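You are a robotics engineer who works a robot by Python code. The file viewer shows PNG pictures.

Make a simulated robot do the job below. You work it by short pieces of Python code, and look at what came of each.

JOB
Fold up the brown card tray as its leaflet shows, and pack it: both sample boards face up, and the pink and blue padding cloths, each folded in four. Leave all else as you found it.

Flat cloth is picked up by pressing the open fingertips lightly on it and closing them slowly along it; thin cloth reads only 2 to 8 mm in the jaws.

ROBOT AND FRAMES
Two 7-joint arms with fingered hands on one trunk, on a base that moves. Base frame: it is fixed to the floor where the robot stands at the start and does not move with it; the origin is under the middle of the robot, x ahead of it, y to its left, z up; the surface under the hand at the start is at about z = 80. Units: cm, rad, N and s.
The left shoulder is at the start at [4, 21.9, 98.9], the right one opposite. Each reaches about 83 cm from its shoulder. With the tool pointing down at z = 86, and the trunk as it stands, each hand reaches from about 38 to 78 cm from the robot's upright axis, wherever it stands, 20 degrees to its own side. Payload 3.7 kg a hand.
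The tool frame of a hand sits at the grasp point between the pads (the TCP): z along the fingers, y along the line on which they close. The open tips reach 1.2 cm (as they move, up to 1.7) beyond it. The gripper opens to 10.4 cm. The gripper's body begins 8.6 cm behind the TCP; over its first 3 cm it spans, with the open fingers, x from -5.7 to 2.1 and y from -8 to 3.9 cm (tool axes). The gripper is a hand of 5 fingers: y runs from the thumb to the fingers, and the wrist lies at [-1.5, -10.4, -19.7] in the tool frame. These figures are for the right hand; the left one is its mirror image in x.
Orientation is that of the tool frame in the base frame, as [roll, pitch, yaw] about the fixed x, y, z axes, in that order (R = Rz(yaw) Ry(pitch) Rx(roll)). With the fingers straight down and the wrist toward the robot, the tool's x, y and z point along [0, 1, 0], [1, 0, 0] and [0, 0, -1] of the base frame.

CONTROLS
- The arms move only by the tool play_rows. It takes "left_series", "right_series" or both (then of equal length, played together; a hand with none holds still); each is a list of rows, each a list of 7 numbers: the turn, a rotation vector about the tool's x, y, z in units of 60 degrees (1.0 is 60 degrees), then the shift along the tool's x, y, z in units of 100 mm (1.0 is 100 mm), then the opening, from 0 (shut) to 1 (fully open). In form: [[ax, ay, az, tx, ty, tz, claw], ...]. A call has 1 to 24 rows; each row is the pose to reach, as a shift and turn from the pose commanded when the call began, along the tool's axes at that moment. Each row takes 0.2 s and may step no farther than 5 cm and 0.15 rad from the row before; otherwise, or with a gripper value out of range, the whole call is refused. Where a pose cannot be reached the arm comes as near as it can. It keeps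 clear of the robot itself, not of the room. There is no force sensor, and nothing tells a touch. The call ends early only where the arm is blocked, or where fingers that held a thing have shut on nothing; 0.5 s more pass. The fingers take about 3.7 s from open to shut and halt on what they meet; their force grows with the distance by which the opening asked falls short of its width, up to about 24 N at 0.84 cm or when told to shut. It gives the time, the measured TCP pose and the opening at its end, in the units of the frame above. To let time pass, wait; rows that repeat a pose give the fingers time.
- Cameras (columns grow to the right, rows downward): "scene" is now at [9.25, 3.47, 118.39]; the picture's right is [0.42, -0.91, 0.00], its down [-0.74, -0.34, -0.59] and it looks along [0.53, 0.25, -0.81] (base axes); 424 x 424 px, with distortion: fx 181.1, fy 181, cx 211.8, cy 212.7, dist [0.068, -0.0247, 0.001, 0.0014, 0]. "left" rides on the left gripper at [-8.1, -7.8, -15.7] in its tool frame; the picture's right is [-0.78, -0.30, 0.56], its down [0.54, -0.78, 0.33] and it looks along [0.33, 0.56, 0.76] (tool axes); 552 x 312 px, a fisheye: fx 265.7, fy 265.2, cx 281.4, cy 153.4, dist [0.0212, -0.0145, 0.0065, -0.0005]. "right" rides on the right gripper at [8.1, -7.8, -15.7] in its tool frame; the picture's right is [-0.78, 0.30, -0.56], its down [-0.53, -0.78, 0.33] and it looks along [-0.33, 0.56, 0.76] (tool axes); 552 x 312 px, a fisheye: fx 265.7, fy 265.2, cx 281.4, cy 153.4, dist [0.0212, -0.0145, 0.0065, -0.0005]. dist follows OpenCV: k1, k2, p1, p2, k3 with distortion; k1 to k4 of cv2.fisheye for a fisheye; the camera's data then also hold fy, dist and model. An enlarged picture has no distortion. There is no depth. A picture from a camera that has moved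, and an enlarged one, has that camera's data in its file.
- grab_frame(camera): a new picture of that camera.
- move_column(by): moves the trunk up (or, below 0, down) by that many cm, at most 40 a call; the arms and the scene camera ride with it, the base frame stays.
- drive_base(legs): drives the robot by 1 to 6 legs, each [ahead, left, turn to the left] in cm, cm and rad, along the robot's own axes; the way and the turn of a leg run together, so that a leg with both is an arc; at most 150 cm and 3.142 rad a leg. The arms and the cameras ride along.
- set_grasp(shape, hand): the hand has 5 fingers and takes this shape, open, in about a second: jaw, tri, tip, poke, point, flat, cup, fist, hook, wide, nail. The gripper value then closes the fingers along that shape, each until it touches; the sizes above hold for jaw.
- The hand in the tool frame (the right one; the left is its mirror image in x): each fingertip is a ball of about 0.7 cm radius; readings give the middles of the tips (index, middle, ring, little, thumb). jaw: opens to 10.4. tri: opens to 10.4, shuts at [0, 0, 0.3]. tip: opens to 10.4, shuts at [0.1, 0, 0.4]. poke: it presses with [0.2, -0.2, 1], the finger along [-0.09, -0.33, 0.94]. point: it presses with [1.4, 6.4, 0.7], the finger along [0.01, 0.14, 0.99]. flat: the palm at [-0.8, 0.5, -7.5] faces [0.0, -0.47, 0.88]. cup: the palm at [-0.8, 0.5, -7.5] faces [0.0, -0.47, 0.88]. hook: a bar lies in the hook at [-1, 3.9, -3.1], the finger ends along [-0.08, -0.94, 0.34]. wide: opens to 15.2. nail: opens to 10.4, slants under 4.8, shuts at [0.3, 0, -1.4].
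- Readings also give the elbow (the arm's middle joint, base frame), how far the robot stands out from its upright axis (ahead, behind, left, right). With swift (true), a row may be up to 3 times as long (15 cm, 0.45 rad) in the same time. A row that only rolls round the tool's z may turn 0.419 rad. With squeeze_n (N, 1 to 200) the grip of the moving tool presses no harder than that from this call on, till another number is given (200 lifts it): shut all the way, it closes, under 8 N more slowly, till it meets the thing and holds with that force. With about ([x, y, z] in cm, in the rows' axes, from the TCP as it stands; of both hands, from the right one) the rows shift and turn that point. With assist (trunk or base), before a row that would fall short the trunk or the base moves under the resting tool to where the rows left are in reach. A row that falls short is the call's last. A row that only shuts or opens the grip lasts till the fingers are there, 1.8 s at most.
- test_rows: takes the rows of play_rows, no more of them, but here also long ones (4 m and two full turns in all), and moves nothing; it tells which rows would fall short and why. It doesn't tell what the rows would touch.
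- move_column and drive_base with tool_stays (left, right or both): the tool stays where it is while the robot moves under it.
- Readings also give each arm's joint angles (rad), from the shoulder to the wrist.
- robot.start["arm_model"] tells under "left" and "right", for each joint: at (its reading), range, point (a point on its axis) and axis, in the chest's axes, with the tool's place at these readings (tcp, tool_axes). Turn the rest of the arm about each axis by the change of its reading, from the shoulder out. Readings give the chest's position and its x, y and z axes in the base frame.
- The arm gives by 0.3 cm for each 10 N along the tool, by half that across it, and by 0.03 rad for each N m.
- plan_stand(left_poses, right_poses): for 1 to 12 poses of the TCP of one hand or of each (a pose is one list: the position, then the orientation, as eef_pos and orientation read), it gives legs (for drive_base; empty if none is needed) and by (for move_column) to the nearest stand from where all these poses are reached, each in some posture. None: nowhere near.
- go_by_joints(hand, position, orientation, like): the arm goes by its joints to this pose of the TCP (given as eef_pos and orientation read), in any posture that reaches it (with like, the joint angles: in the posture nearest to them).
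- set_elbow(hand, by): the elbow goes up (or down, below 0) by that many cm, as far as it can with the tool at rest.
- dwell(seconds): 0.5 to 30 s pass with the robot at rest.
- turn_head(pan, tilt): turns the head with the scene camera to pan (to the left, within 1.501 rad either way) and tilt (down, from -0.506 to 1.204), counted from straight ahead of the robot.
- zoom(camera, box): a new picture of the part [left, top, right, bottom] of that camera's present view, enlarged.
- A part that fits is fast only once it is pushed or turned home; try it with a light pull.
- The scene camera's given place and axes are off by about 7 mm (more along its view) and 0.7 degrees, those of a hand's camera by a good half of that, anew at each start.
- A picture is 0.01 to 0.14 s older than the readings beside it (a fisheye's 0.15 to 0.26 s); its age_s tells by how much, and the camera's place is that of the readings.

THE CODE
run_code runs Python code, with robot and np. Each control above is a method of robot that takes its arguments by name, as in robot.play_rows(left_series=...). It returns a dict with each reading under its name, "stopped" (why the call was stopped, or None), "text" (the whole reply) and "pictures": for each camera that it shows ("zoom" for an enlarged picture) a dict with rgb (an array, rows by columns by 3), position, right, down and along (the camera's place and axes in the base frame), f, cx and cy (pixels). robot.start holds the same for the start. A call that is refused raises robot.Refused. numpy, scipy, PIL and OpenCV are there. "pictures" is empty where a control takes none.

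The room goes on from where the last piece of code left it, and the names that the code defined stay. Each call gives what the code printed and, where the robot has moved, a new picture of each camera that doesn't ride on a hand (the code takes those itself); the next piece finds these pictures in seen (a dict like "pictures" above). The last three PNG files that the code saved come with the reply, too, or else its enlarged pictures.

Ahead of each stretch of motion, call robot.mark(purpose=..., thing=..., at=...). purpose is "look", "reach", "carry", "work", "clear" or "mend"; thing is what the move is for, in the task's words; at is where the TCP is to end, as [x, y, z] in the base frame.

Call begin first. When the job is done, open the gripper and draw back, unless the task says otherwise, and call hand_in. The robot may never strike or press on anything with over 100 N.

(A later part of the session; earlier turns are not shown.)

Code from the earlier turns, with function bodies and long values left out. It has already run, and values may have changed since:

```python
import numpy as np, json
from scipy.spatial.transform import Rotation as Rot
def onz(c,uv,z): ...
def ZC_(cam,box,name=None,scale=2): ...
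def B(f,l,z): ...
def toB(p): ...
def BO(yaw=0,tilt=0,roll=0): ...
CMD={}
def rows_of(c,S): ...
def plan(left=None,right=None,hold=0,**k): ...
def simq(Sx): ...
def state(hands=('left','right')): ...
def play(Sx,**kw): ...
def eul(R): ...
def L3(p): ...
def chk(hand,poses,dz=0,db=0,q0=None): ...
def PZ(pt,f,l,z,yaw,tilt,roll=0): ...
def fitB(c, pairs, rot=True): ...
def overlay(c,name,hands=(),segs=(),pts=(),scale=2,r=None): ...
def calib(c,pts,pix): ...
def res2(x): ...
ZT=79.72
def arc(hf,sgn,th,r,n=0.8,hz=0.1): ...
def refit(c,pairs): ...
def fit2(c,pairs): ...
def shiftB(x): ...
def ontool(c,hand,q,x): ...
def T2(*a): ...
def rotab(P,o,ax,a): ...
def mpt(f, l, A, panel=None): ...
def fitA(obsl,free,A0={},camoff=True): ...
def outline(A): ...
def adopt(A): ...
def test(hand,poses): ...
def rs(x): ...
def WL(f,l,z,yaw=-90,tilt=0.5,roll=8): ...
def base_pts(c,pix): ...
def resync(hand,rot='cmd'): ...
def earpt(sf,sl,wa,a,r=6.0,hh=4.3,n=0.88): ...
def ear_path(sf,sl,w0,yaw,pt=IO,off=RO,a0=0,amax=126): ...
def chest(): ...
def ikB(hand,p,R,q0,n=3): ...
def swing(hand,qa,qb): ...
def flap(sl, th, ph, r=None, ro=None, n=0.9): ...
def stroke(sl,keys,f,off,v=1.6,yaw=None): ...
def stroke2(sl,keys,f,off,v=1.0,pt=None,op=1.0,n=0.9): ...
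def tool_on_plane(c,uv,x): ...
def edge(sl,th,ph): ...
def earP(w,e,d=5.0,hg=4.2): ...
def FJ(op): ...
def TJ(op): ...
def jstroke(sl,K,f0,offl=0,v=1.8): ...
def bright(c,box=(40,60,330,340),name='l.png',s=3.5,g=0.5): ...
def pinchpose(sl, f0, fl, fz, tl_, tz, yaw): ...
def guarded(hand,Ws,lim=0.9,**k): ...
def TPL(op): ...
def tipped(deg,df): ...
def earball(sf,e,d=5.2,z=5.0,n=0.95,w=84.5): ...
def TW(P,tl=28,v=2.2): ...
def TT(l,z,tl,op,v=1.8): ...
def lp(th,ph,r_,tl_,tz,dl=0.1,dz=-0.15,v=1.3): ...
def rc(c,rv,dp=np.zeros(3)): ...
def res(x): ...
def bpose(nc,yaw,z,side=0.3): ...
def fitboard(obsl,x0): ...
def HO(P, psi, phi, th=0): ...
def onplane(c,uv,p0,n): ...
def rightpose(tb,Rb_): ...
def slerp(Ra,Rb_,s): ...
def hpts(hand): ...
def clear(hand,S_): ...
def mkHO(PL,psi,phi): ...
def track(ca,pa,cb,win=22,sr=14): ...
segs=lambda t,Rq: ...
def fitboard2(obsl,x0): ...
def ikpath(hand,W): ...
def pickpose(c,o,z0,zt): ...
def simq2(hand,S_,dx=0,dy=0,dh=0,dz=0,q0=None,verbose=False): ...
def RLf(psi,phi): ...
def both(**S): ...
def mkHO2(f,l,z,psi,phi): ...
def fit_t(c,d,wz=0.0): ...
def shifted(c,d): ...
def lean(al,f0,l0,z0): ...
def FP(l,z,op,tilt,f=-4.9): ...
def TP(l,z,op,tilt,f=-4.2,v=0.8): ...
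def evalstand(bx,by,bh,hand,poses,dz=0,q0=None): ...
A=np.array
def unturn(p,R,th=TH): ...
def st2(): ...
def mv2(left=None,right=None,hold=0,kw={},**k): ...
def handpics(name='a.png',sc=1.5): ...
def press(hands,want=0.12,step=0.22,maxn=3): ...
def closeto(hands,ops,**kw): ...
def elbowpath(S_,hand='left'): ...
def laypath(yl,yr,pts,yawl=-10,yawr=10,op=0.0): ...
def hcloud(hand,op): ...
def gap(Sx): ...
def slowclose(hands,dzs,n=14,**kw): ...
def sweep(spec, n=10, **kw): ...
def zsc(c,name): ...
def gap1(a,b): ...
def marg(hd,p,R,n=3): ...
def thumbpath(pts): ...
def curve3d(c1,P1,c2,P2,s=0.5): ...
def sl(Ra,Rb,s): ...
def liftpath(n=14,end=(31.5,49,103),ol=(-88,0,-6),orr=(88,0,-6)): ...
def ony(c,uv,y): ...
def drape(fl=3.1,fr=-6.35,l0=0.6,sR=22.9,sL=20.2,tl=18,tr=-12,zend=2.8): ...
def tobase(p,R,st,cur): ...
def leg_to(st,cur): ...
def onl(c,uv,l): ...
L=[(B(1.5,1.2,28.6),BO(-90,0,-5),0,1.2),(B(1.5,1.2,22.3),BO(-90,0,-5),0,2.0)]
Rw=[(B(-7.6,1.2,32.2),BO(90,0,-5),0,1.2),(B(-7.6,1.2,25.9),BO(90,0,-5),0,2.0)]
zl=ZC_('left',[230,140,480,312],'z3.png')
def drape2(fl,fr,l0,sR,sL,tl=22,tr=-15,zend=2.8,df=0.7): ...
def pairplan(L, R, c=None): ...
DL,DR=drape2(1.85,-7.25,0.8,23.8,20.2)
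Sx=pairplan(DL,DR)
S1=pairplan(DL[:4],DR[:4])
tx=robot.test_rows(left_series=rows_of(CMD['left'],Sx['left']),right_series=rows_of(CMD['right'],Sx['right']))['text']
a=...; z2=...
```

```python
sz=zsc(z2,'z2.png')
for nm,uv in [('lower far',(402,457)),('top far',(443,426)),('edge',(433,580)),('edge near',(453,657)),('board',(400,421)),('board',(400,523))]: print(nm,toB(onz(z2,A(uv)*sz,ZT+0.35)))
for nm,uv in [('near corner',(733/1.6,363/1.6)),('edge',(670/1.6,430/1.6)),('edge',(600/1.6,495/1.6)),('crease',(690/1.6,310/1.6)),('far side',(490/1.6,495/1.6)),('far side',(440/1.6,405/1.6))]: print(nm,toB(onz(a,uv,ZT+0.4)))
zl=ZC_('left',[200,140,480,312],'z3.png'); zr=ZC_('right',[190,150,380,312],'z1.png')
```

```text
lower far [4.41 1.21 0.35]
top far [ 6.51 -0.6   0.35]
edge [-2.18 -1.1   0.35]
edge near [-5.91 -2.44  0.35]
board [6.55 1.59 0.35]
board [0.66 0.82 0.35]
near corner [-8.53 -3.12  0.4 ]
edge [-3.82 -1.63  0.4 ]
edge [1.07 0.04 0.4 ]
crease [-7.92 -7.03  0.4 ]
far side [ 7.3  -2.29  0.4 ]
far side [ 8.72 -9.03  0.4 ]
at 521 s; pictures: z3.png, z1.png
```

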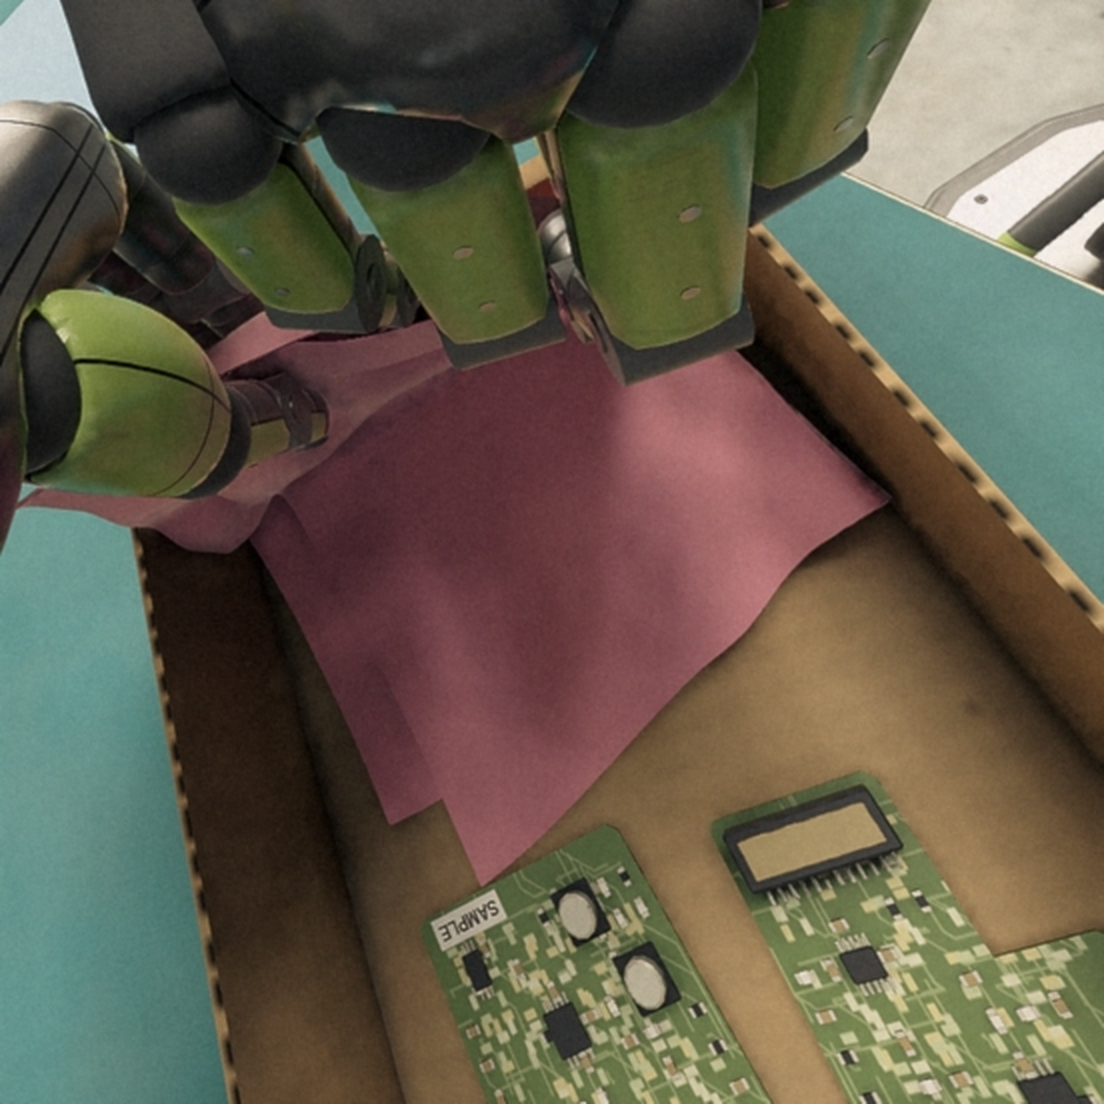

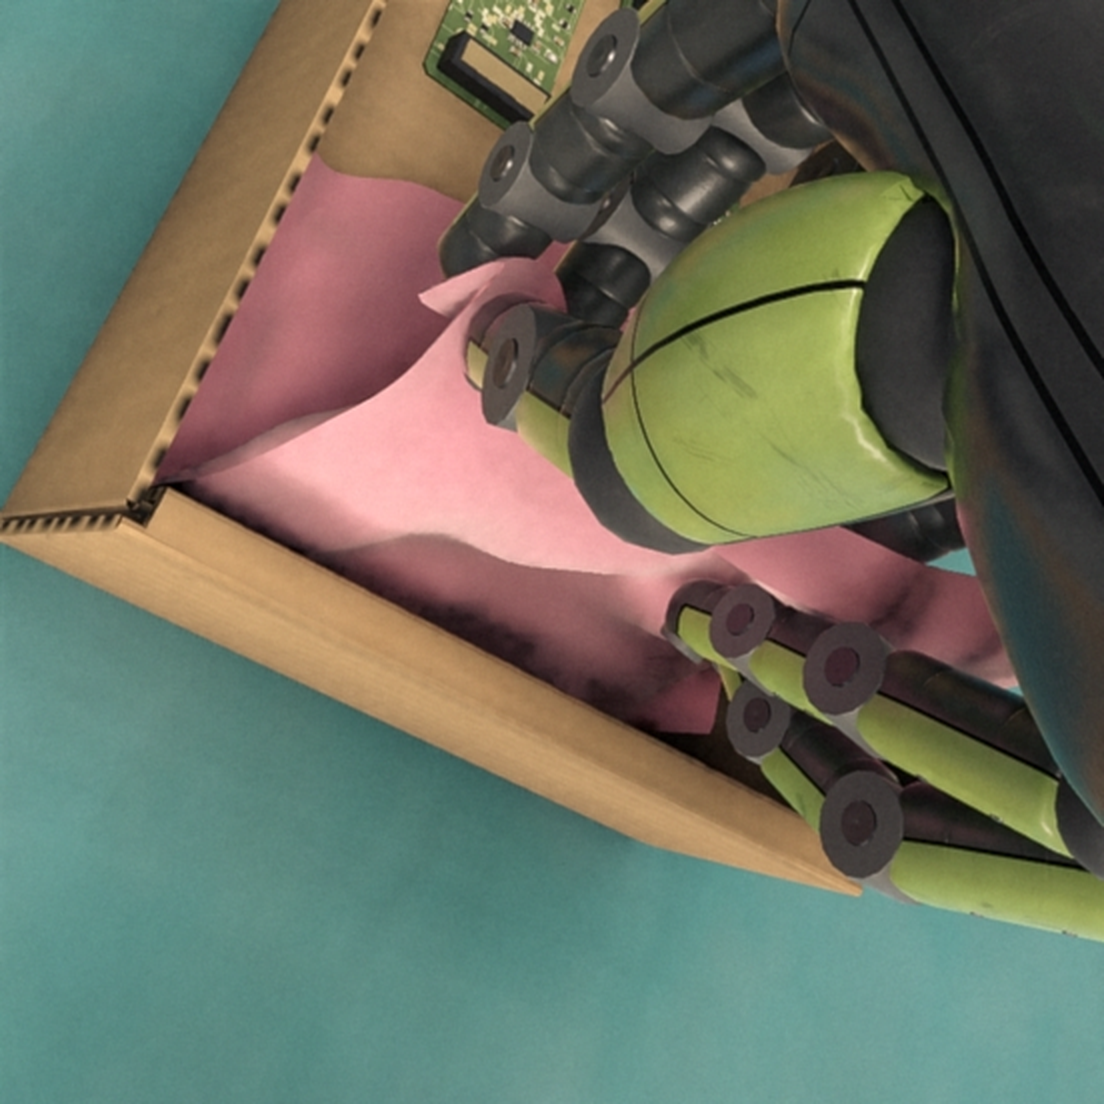

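```python
L=[(B(1.9,-6.0,14.2),BO(-90,0,-5),0,2.6),(B(1.5,0.6,20.0),BO(-90,0,-5),0,2.4)]
Rw=[(B(-7.3,-4.8,17.0),BO(90,0,-5),0,2.6),(B(-7.8,1.6,22.4),BO(90,0,-5),0,2.4)]
Sx=pairplan(L,Rw); print(gap(Sx),[round(float(np.linalg.norm(a[0]-b[0])),1) for a,b in zip(Sx['left'],Sx['right'])])
robot.mark(purpose='mend',thing='pink padding cloth: lay the first half square',at=[float(x) for x in L[-1][0]])
play(Sx); state()
zl=ZC_('left',[230,140,480,312],'z3.png'); zr=ZC_('right',[110,140,330,312],'z1.png'); z2=ZC_('scene',[160,180,265,285],'z2.png')
```

```text
[2.0, 2.2, 2.4, 2.4, 2.5, 2.5, 2.5] [9.7, 9.7, 9.7, 9.7, 9.7, 9.7, 9.7]
left t 523.3 B [ 1.46  0.61 20.02] dev [-0.04  0.01  0.02] rot [-0.09  0.1  -0.15] w 0.0 q [ 1.46  0.39 -1.41  1.33  1.96 -1.25 -0.8 ]
   tips tool [[-0.62, 0.21, 0.43], [1.1, 0.2, 0.38], [2.84, 0.06, -0.05], [0.13, -0.79, 0.43]] B [[0.8, 0.4, 19.65], [2.52, 0.41, 19.54], [1.55, 1.4, 19.58]]
right t 523.3 B [-7.79  1.58 22.34] dev [ 0.01 -0.02 -0.06] rot [-0.21  0.02 -0.15] w 0.26 q [ 1.49  0.55 -1.41  1.99  1.48 -1.06 -0.03]
   tips tool [[0.77, 0.86, 0.43], [-1.17, 0.77, 0.3], [-2.71, 0.27, 0.02], [-0.16, -0.27, 0.18]] B [[-8.51, 2.44, 21.84], [-6.59, 2.35, 22.14], [-7.61, 1.31, 22.18]]
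at 525 s; pictures: scene, z3.png, z1.png, z2.png
```

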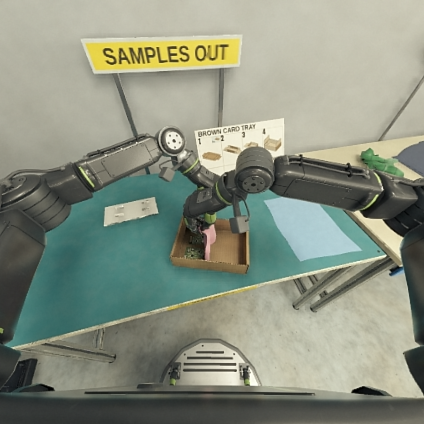

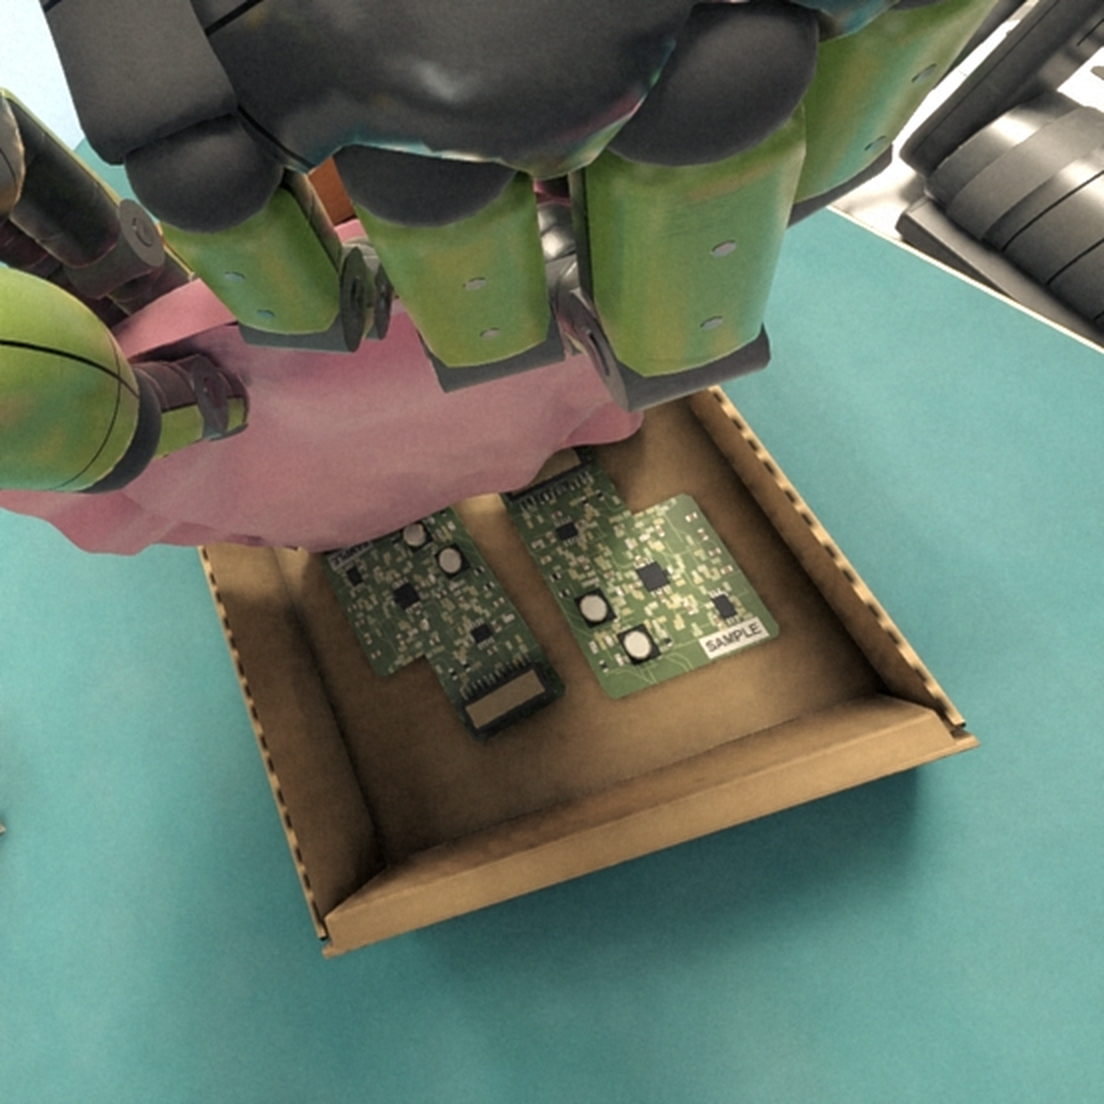

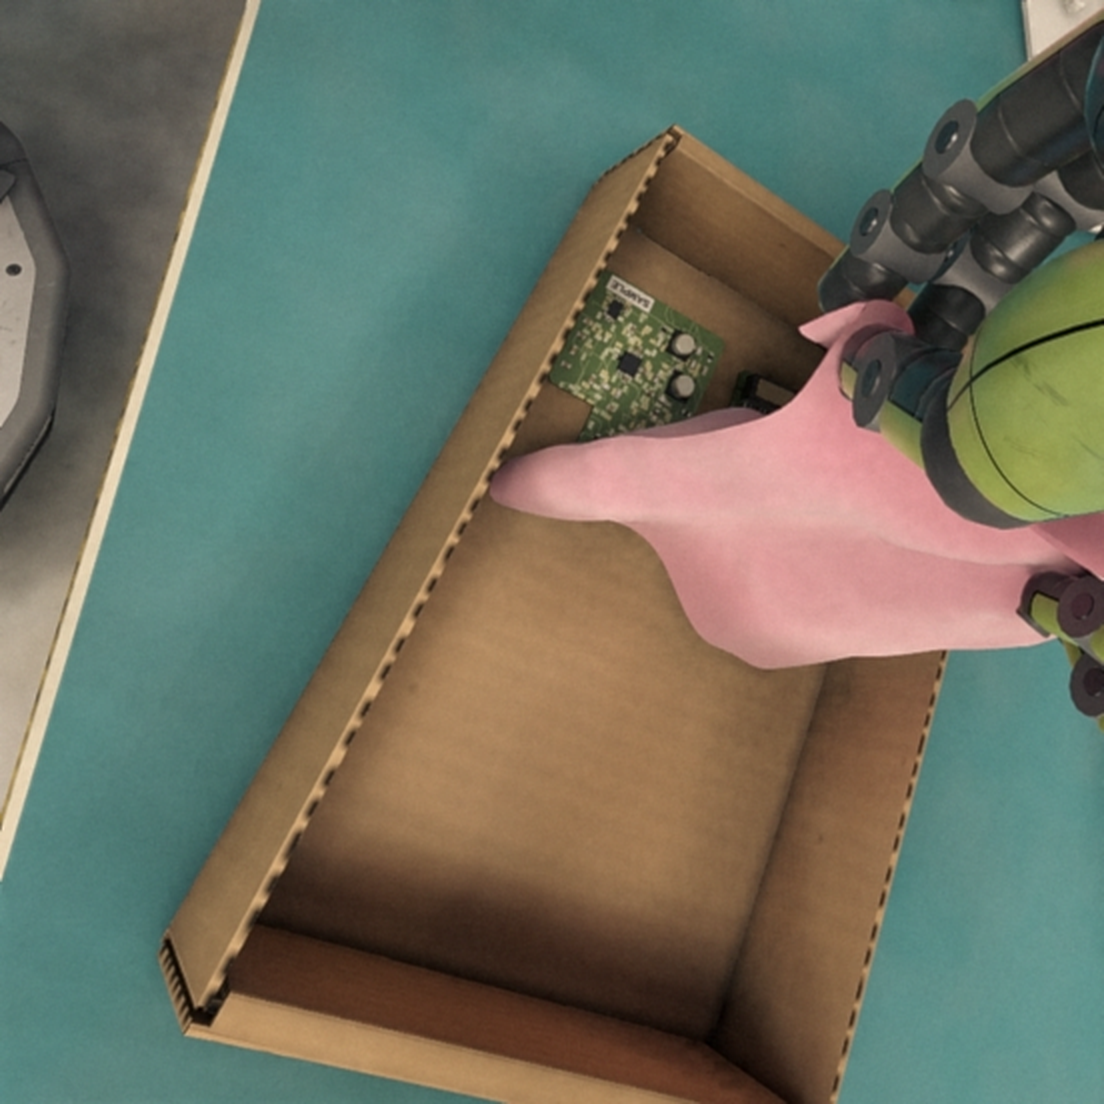

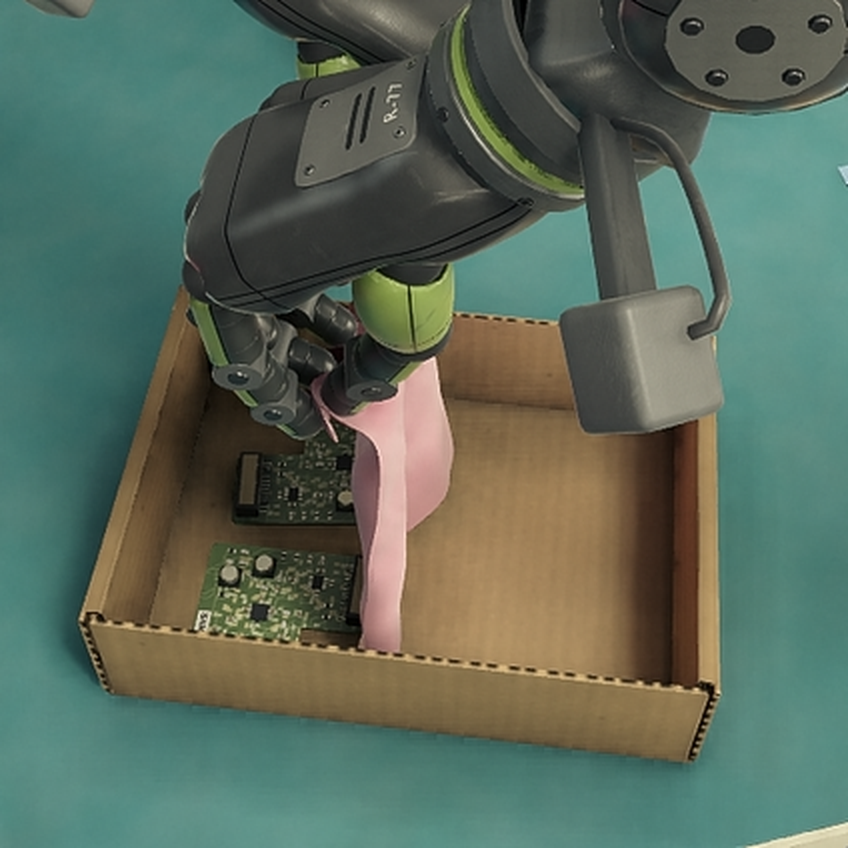

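```python
print(toB(onz(zl,A((640,425))*.5,ZT+1.2)))
L=[(B(1.6,0.3,19.2),BO(-90,0,-5),0,1.3),(B(1.7,-1.7,17.7),BO(-90,0,-5),0,1.4),(B(2.1,-9.3,10.2),BO(-90,0,-5),0,1.8),(B(2.3,-9.6,8.3),BO(-90,3,-5),0,1.6)]
Rw=[(B(-7.7,1.2,20.8),BO(90,0,-5),0,1.3),(B(-7.6,-0.8,19.3),BO(90,0,-5),0,1.4),(B(-7.2,-8.7,11.5),BO(90,0,-5),0,1.8),(B(-7.0,-9.1,9.5),BO(90,-2,-5),0,1.6)]
Sx=pairplan(L,Rw); print(gap(Sx),[round(float(np.linalg.norm(a[0]-b[0])),1) for a,b in zip(Sx['left'],Sx['right'])])
robot.mark(purpose='work',thing='pink padding cloth: second fold, in the tray',at=[float(x) for x in L[-1][0]])
play(Sx); state()
zl=ZC_('left',[200,140,480,312],'z3.png'); zr=ZC_('right',[190,150,380,312],'z1.png'); z2=ZC_('scene',[160,180,265,285],'z2.png')
```

```text
[-6.62  2.33  1.2 ]
[2.5, 2.5, 2.5, 2.5, 2.4, 2.3, 2.3, 2.2, 2.2, 2.1, 2.1, 2.0] [9.6, 9.5, 9.5, 9.5, 9.5, 9.5, 9.4, 9.4, 9.4, 9.4, 9.4, 9.4]
left t 527.5 B [ 2.31 -9.77  8.3 ] dev [ 0.01 -0.17  0.  ] rot [-0.   -0.12  0.11] w 0.0 q [ 1.26  0.1  -1.47  1.06  1.86 -1.04 -0.9 ]
   tips tool [[-0.62, 0.21, 0.43], [1.1, 0.2, 0.38], [2.84, 0.06, -0.05], [0.13, -0.79, 0.43]] B [[1.66, -10.0, 7.94], [3.37, -10.0, 7.84], [2.4, -9.01, 7.82]]
right t 527.5 B [-7.01 -9.28  9.41] dev [-0.01 -0.18 -0.09] rot [ 0.03 -0.1  -0.13] w 0.26 q [ 1.23  0.86 -1.53  2.04  1.37 -0.87 -0.33]
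   tips tool [[0.77, 0.86, 0.43], [-1.17, 0.77, 0.3], [-2.71, 0.27, 0.02], [-0.16, -0.27, 0.18]] B [[-7.73, -8.43, 8.88], [-5.81, -8.52, 9.19], [-6.83, -9.55, 9.25]]
at 528 s; pictures: scene, z3.png, z1.png, z2.png
```

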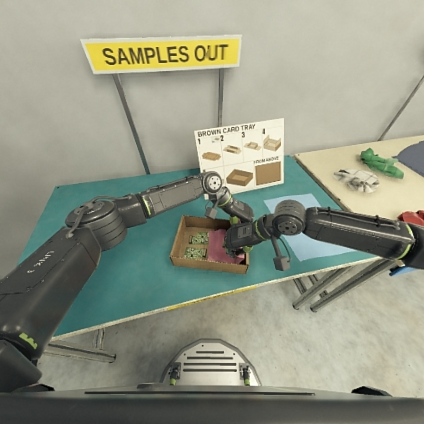

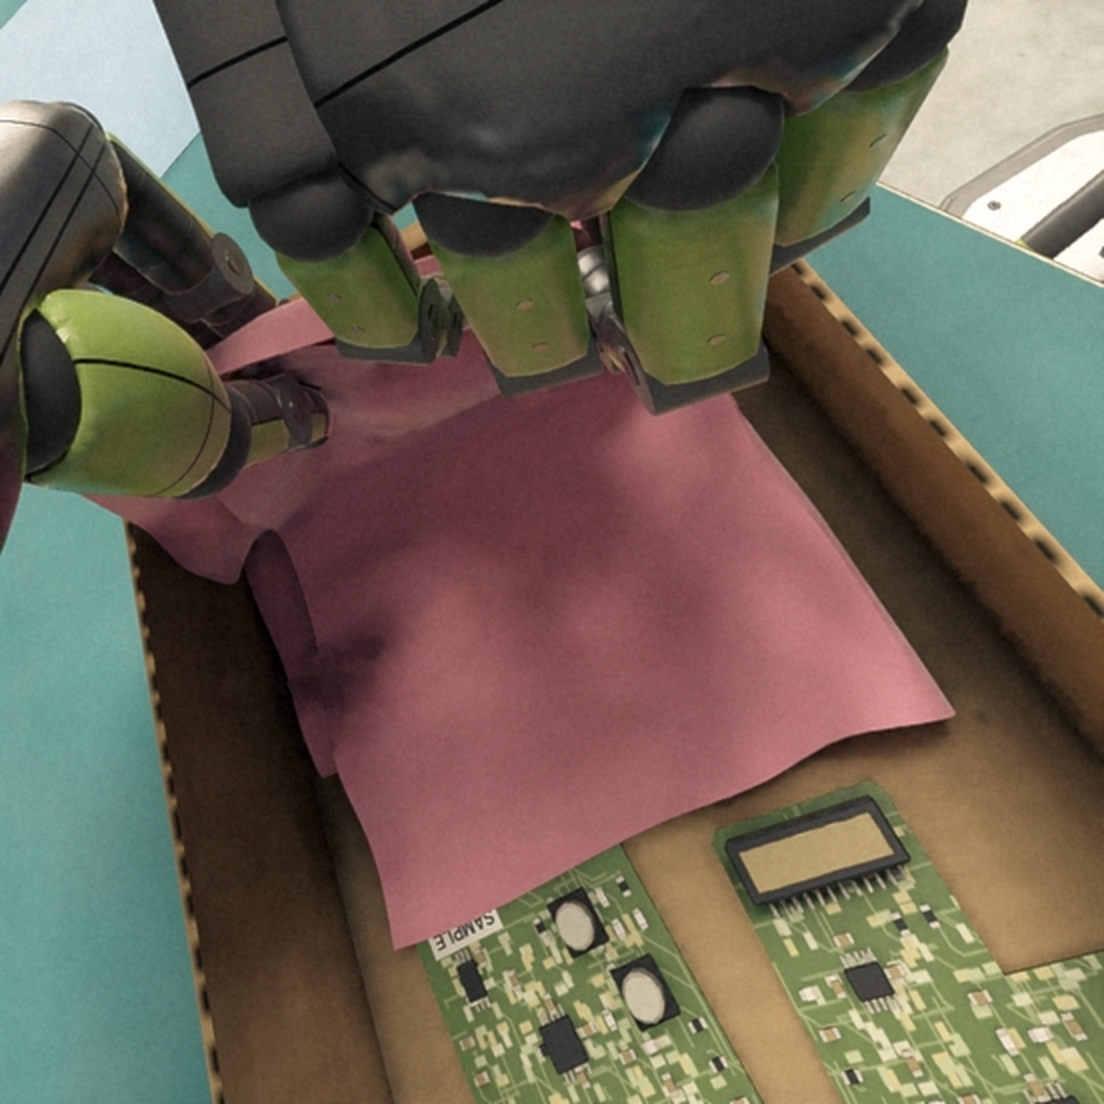

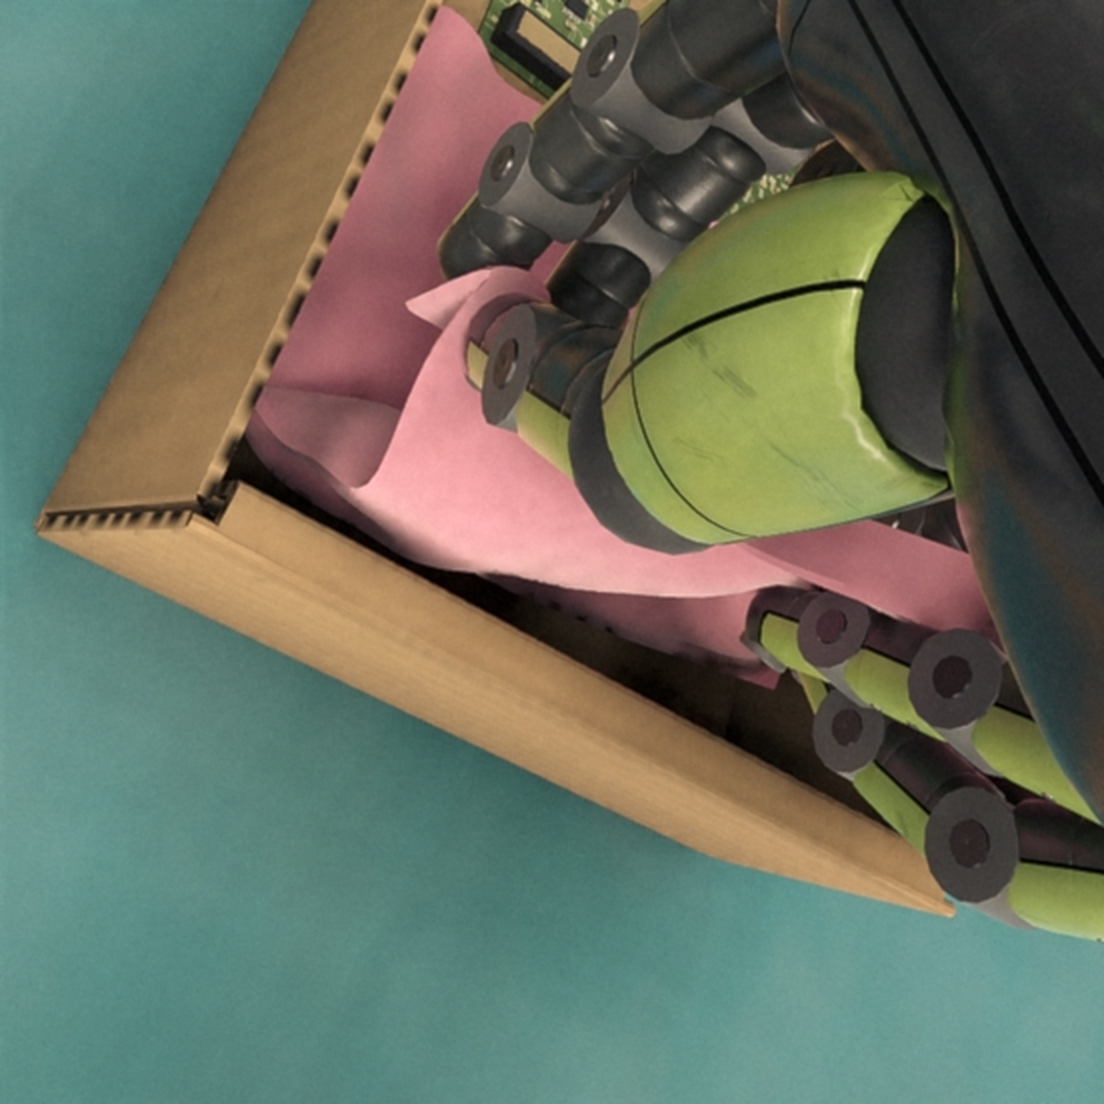

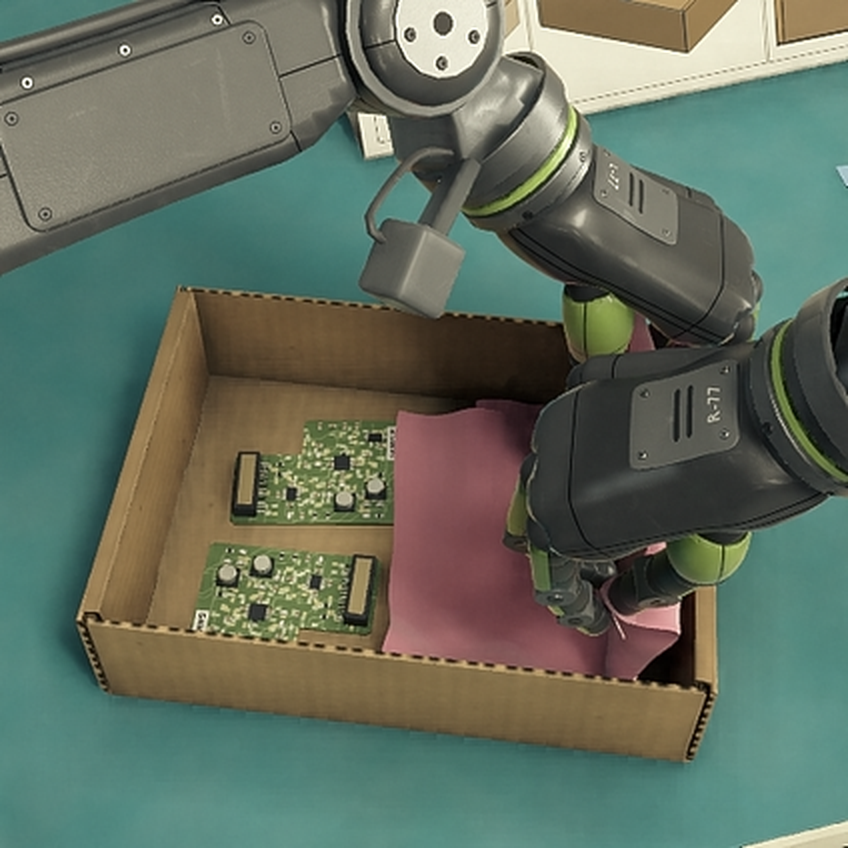

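```python
sz=zsc(z2,'z2.png')
for nm,uv in [('inner far',(393,949)),('outer far',(321,777)),('near',(955,714)),('mid',(640,835)),('crease',(735,400))]: print(nm,toB(onz(zl,A(uv)*.5,ZT+0.45)))
za=ZC_('left',[255,215,325,285],'z3.png'); zb=ZC_('scene',[203,220,233,245],'z2.png')
```

```text
inner far [7.55 1.84 0.45]
outer far [ 8.3  -2.15  0.45]
near [-6.89  0.82  0.45]
mid [0.45 1.16 0.45]
crease [-6.97 -6.82  0.45]
at 528 s; pictures: z3.png, z2.png
```

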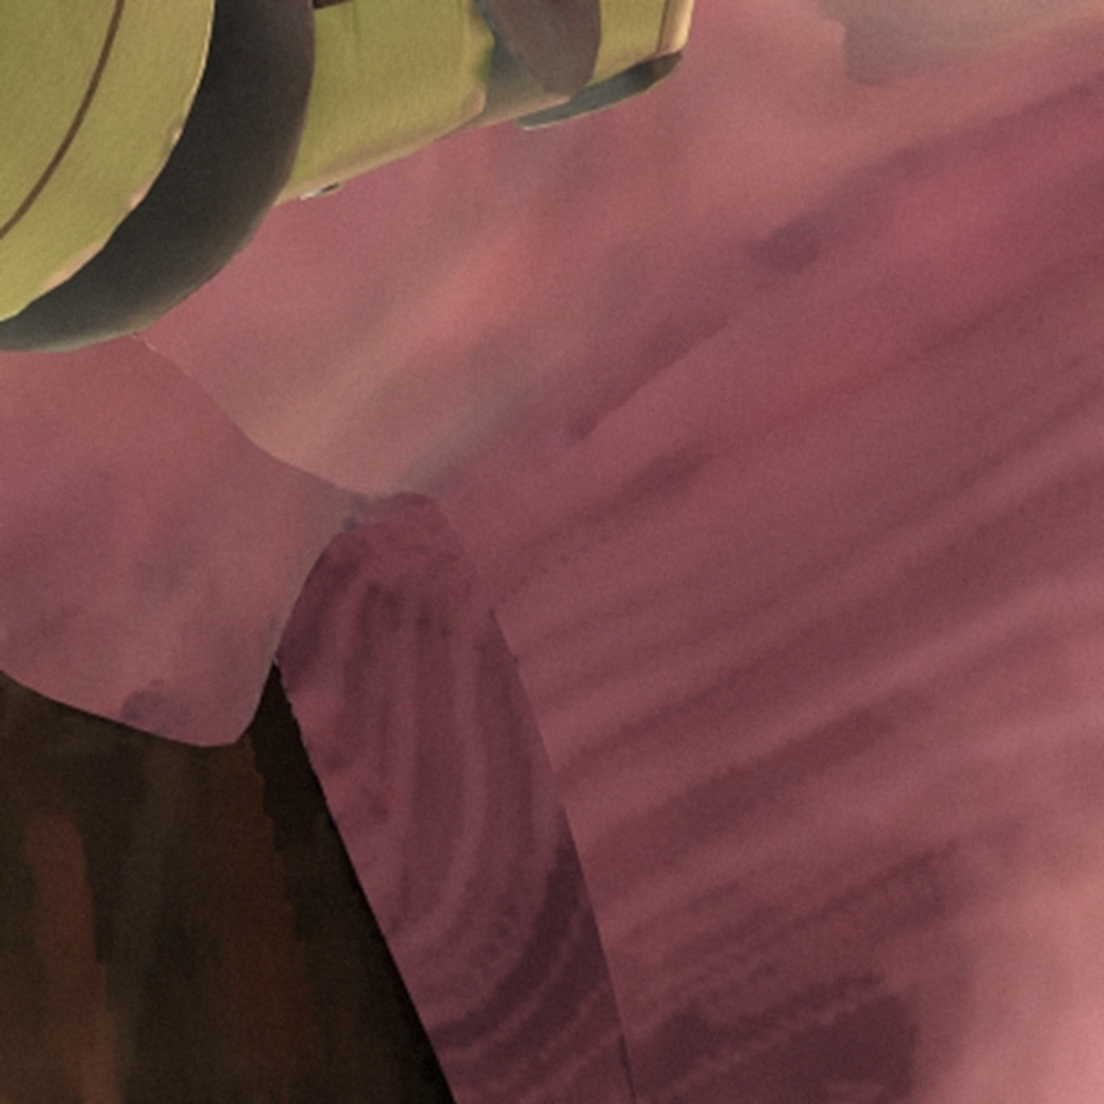

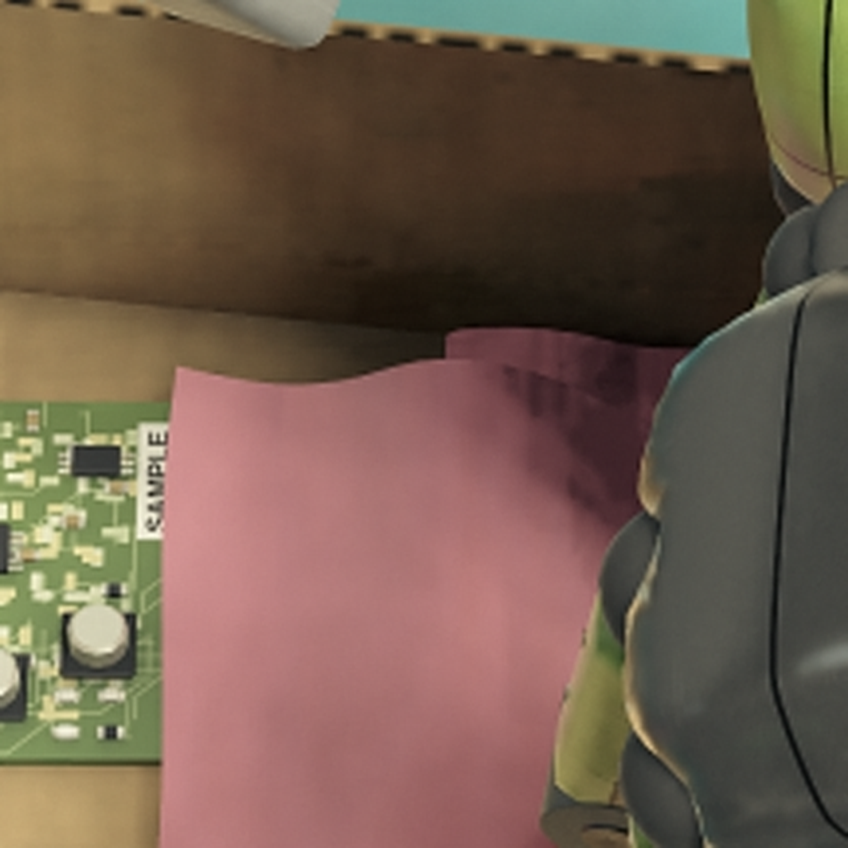

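```python
L=[(B(2.0,-6.0,14.8),BO(-90,0,-5),0,2.8),(B(1.7,1.9,22.3),BO(-90,0,-5),0,2.6)]
Rw=[(B(-7.2,-5.3,17.4),BO(90,0,-5),0,2.8),(B(-7.4,2.4,25.8),BO(90,0,-5),0,2.6)]
Sx=pairplan(L,Rw); print(gap(Sx),[round(float(np.linalg.norm(a[0]-b[0])),1) for a,b in zip(Sx['left'],Sx['right'])])
robot.mark(purpose='mend',thing='pink padding cloth: free the curled corner',at=[float(x) for x in L[-1][0]])
play(Sx); state()
zl=ZC_('left',[230,140,480,312],'z3.png'); zr=ZC_('right',[110,140,330,312],'z1.png'); z2=ZC_('scene',[160,180,265,285],'z2.png')
```

```text
[2.3, 2.4, 2.3, 2.2, 2.1, 2.0, 1.9, 1.8] [9.4, 9.5, 9.6, 9.6, 9.6, 9.7, 9.7, 9.8]
left t 529.7 B [ 1.72  1.93 22.26] dev [ 0.02  0.03 -0.04] rot [ 0.02  0.1  -0.16] w 0.0 q [ 1.5   0.41 -1.39  1.32  1.98 -1.3  -0.8 ]
   tips tool [[-0.62, 0.21, 0.43], [1.1, 0.2, 0.38], [2.84, 0.06, -0.05], [0.13, -0.79, 0.43]] B [[1.06, 1.73, 21.89], [2.78, 1.73, 21.78], [1.81, 2.72, 21.82]]
right t 529.7 B [-7.41  2.42 25.74] dev [-0.01  0.02 -0.06] rot [-0.32  0.13 -0.16] w 0.26 q [ 1.56  0.52 -1.37  1.95  1.56 -1.11 -0.03]
   tips tool [[0.77, 0.86, 0.43], [-1.17, 0.77, 0.3], [-2.71, 0.27, 0.02], [-0.16, -0.27, 0.18]] B [[-8.14, 3.28, 25.24], [-6.22, 3.18, 25.54], [-7.24, 2.14, 25.58]]
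at 532 s; pictures: scene, z3.png, z1.png, z2.png
```

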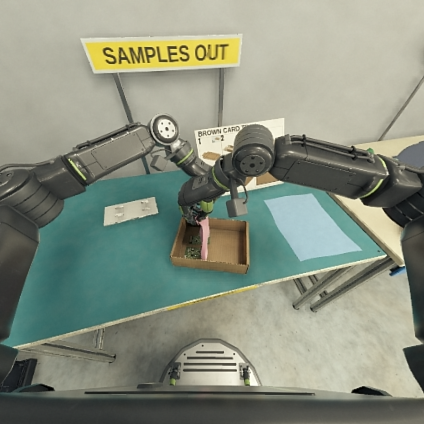

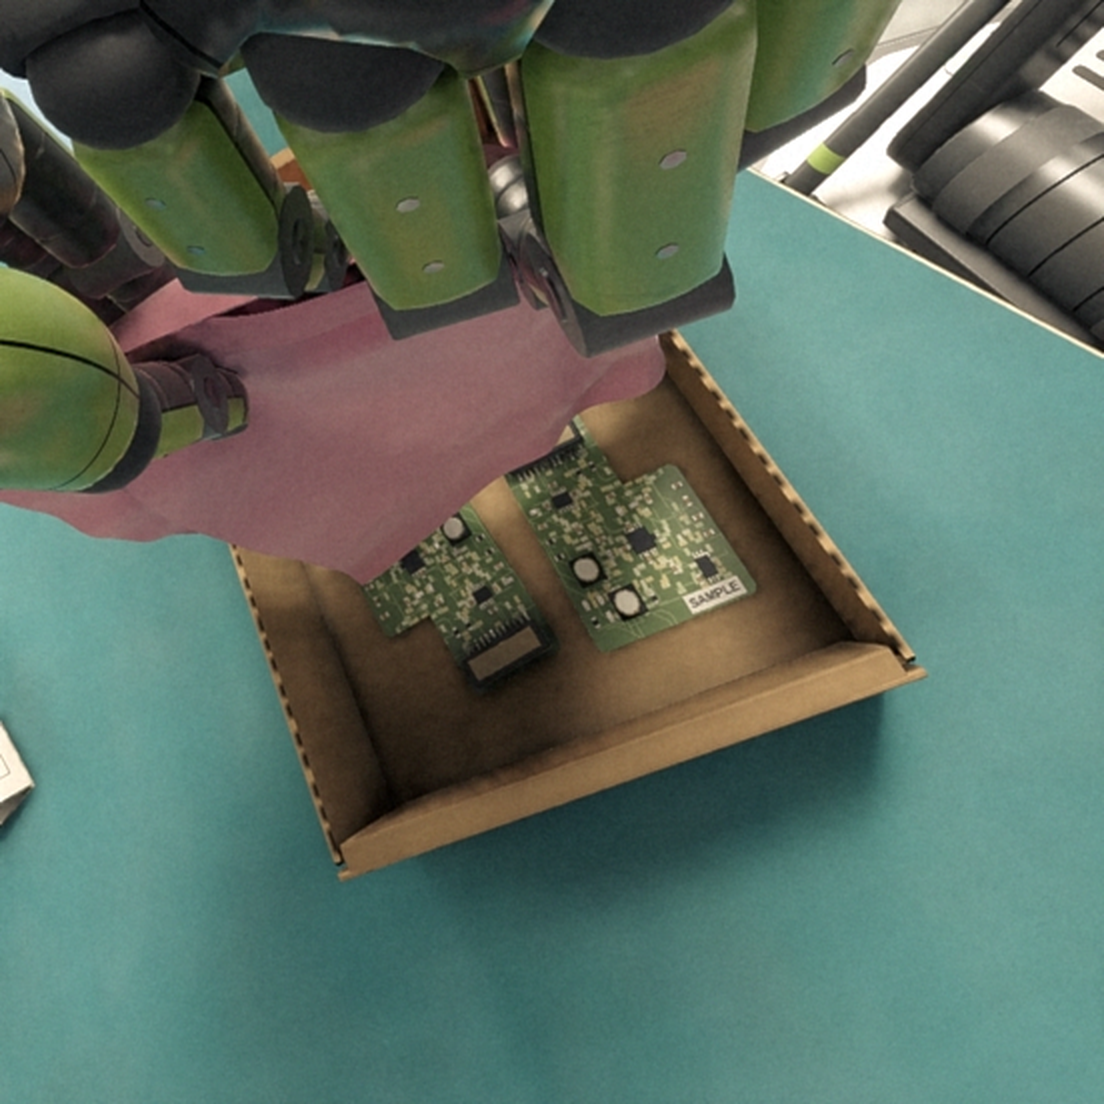

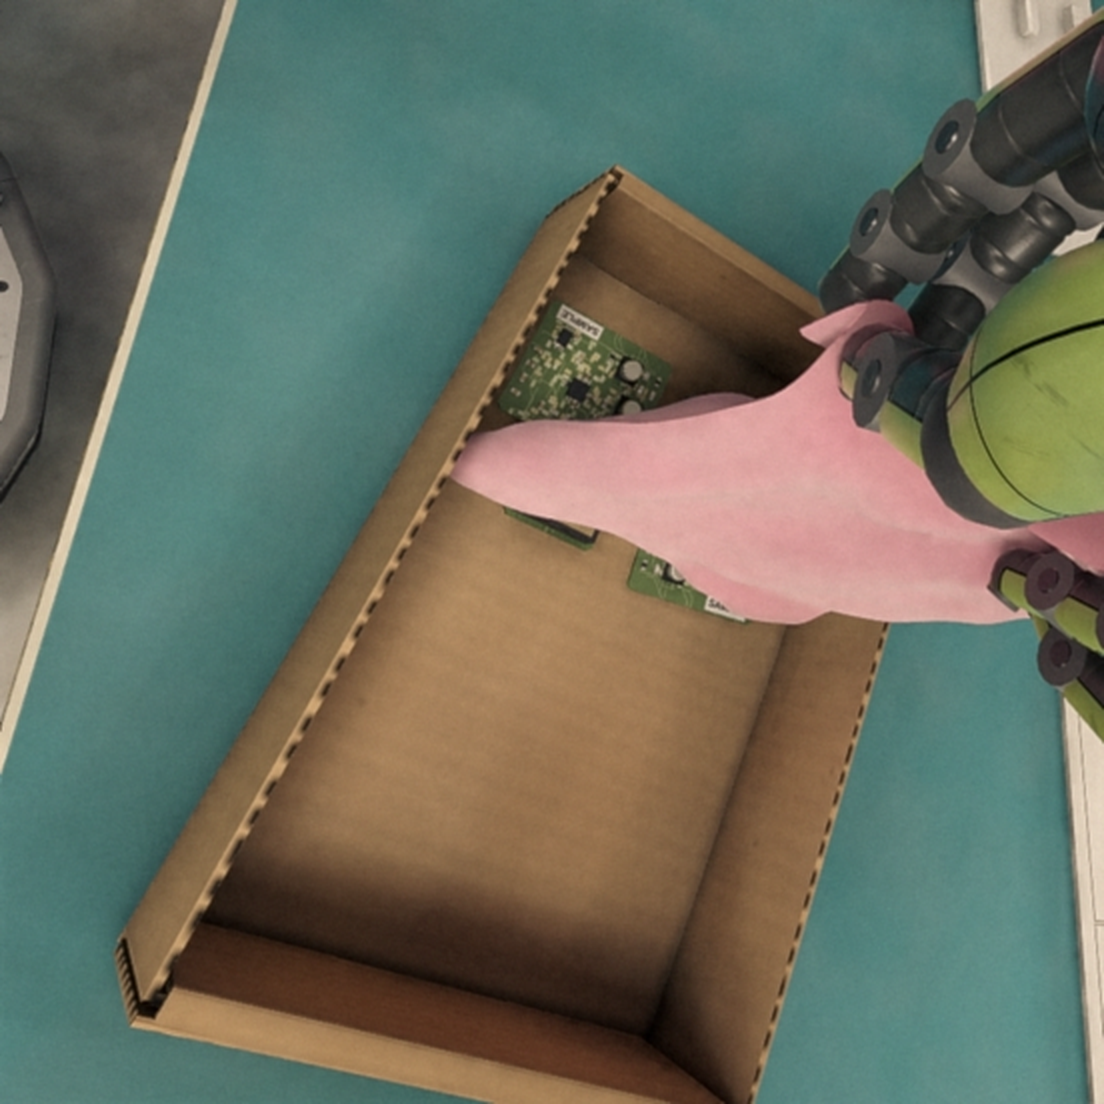

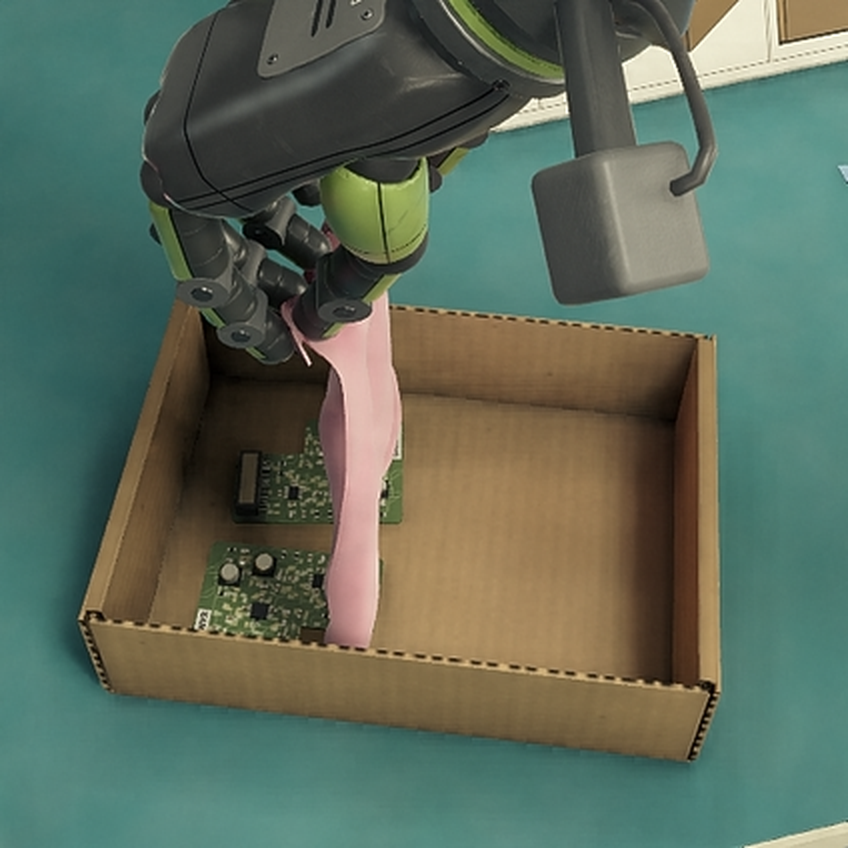

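```python
L=[(B(1.8,2.2,20.2),BO(-90,0,-5),0,1.6),(B(1.8,0.0,19.2),BO(-90,0,-5),0,1.5),(B(1.85,-2.2,18.2),BO(-90,0,-5),0,1.5),(B(2.1,-9.4,10.9),BO(-90,0,-5),0,1.9),(B(2.3,-9.6,8.4),BO(-90,3,-5),0,1.6)]
Rw=[(B(-7.3,2.6,23.6),BO(90,0,-5),0,1.6),(B(-7.35,1.5,21.3),BO(90,0,-5),0,1.5),(B(-7.35,-0.8,19.5),BO(90,0,-5),0,1.5),(B(-7.15,-8.3,12.0),BO(90,0,-5),0,1.9),(B(-7.0,-9.1,9.5),BO(90,-2,-5),0,1.6)]
Sx=pairplan(L,Rw); print(gap(Sx),[round(float(np.linalg.norm(a[0]-b[0])),1) for a,b in zip(Sx['left'],Sx['right'])])
robot.mark(purpose='work',thing='pink padding cloth: second fold, in the tray',at=[float(x) for x in L[-1][0]])
play(Sx); state()
zl=ZC_('left',[200,140,480,312],'z3.png'); zr=ZC_('right',[190,150,380,312],'z1.png'); z2=ZC_('scene',[160,180,265,285],'z2.png')
```

```text
[1.8, 1.9, 2.3, 2.4, 2.4, 2.5, 2.5, 2.5, 2.5, 2.4, 2.4, 2.3, 2.1, 2.0] [9.7, 9.7, 9.6, 9.5, 9.4, 9.4, 9.4, 9.4, 9.4, 9.4, 9.4, 9.4, 9.4, 9.4]
left t 535.3 B [ 2.33 -9.79  8.39] dev [ 0.03 -0.19 -0.01] rot [-0.12 -0.01 -0.23] w 0.0 q [ 1.26  0.1  -1.48  1.06  1.87 -1.04 -0.91]
   tips tool [[-0.62, 0.21, 0.43], [1.1, 0.2, 0.38], [2.84, 0.06, -0.05], [0.13, -0.79, 0.43]] B [[1.68, -10.01, 8.03], [3.4, -10.01, 7.93], [2.43, -9.02, 7.91]]
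right t 535.3 B [-6.95 -9.2   9.44] dev [ 0.05 -0.1  -0.06] rot [ 0.31 -0.1  -0.11] w 0.26 q [ 1.23  0.86 -1.53  2.05  1.37 -0.87 -0.33]
   tips tool [[0.77, 0.86, 0.43], [-1.17, 0.77, 0.3], [-2.71, 0.27, 0.02], [-0.16, -0.27, 0.18]] B [[-7.68, -8.35, 8.92], [-5.76, -8.43, 9.22], [-6.78, -9.47, 9.28]]
at 535 s; pictures: scene, z3.png, z1.png, z2.png
```

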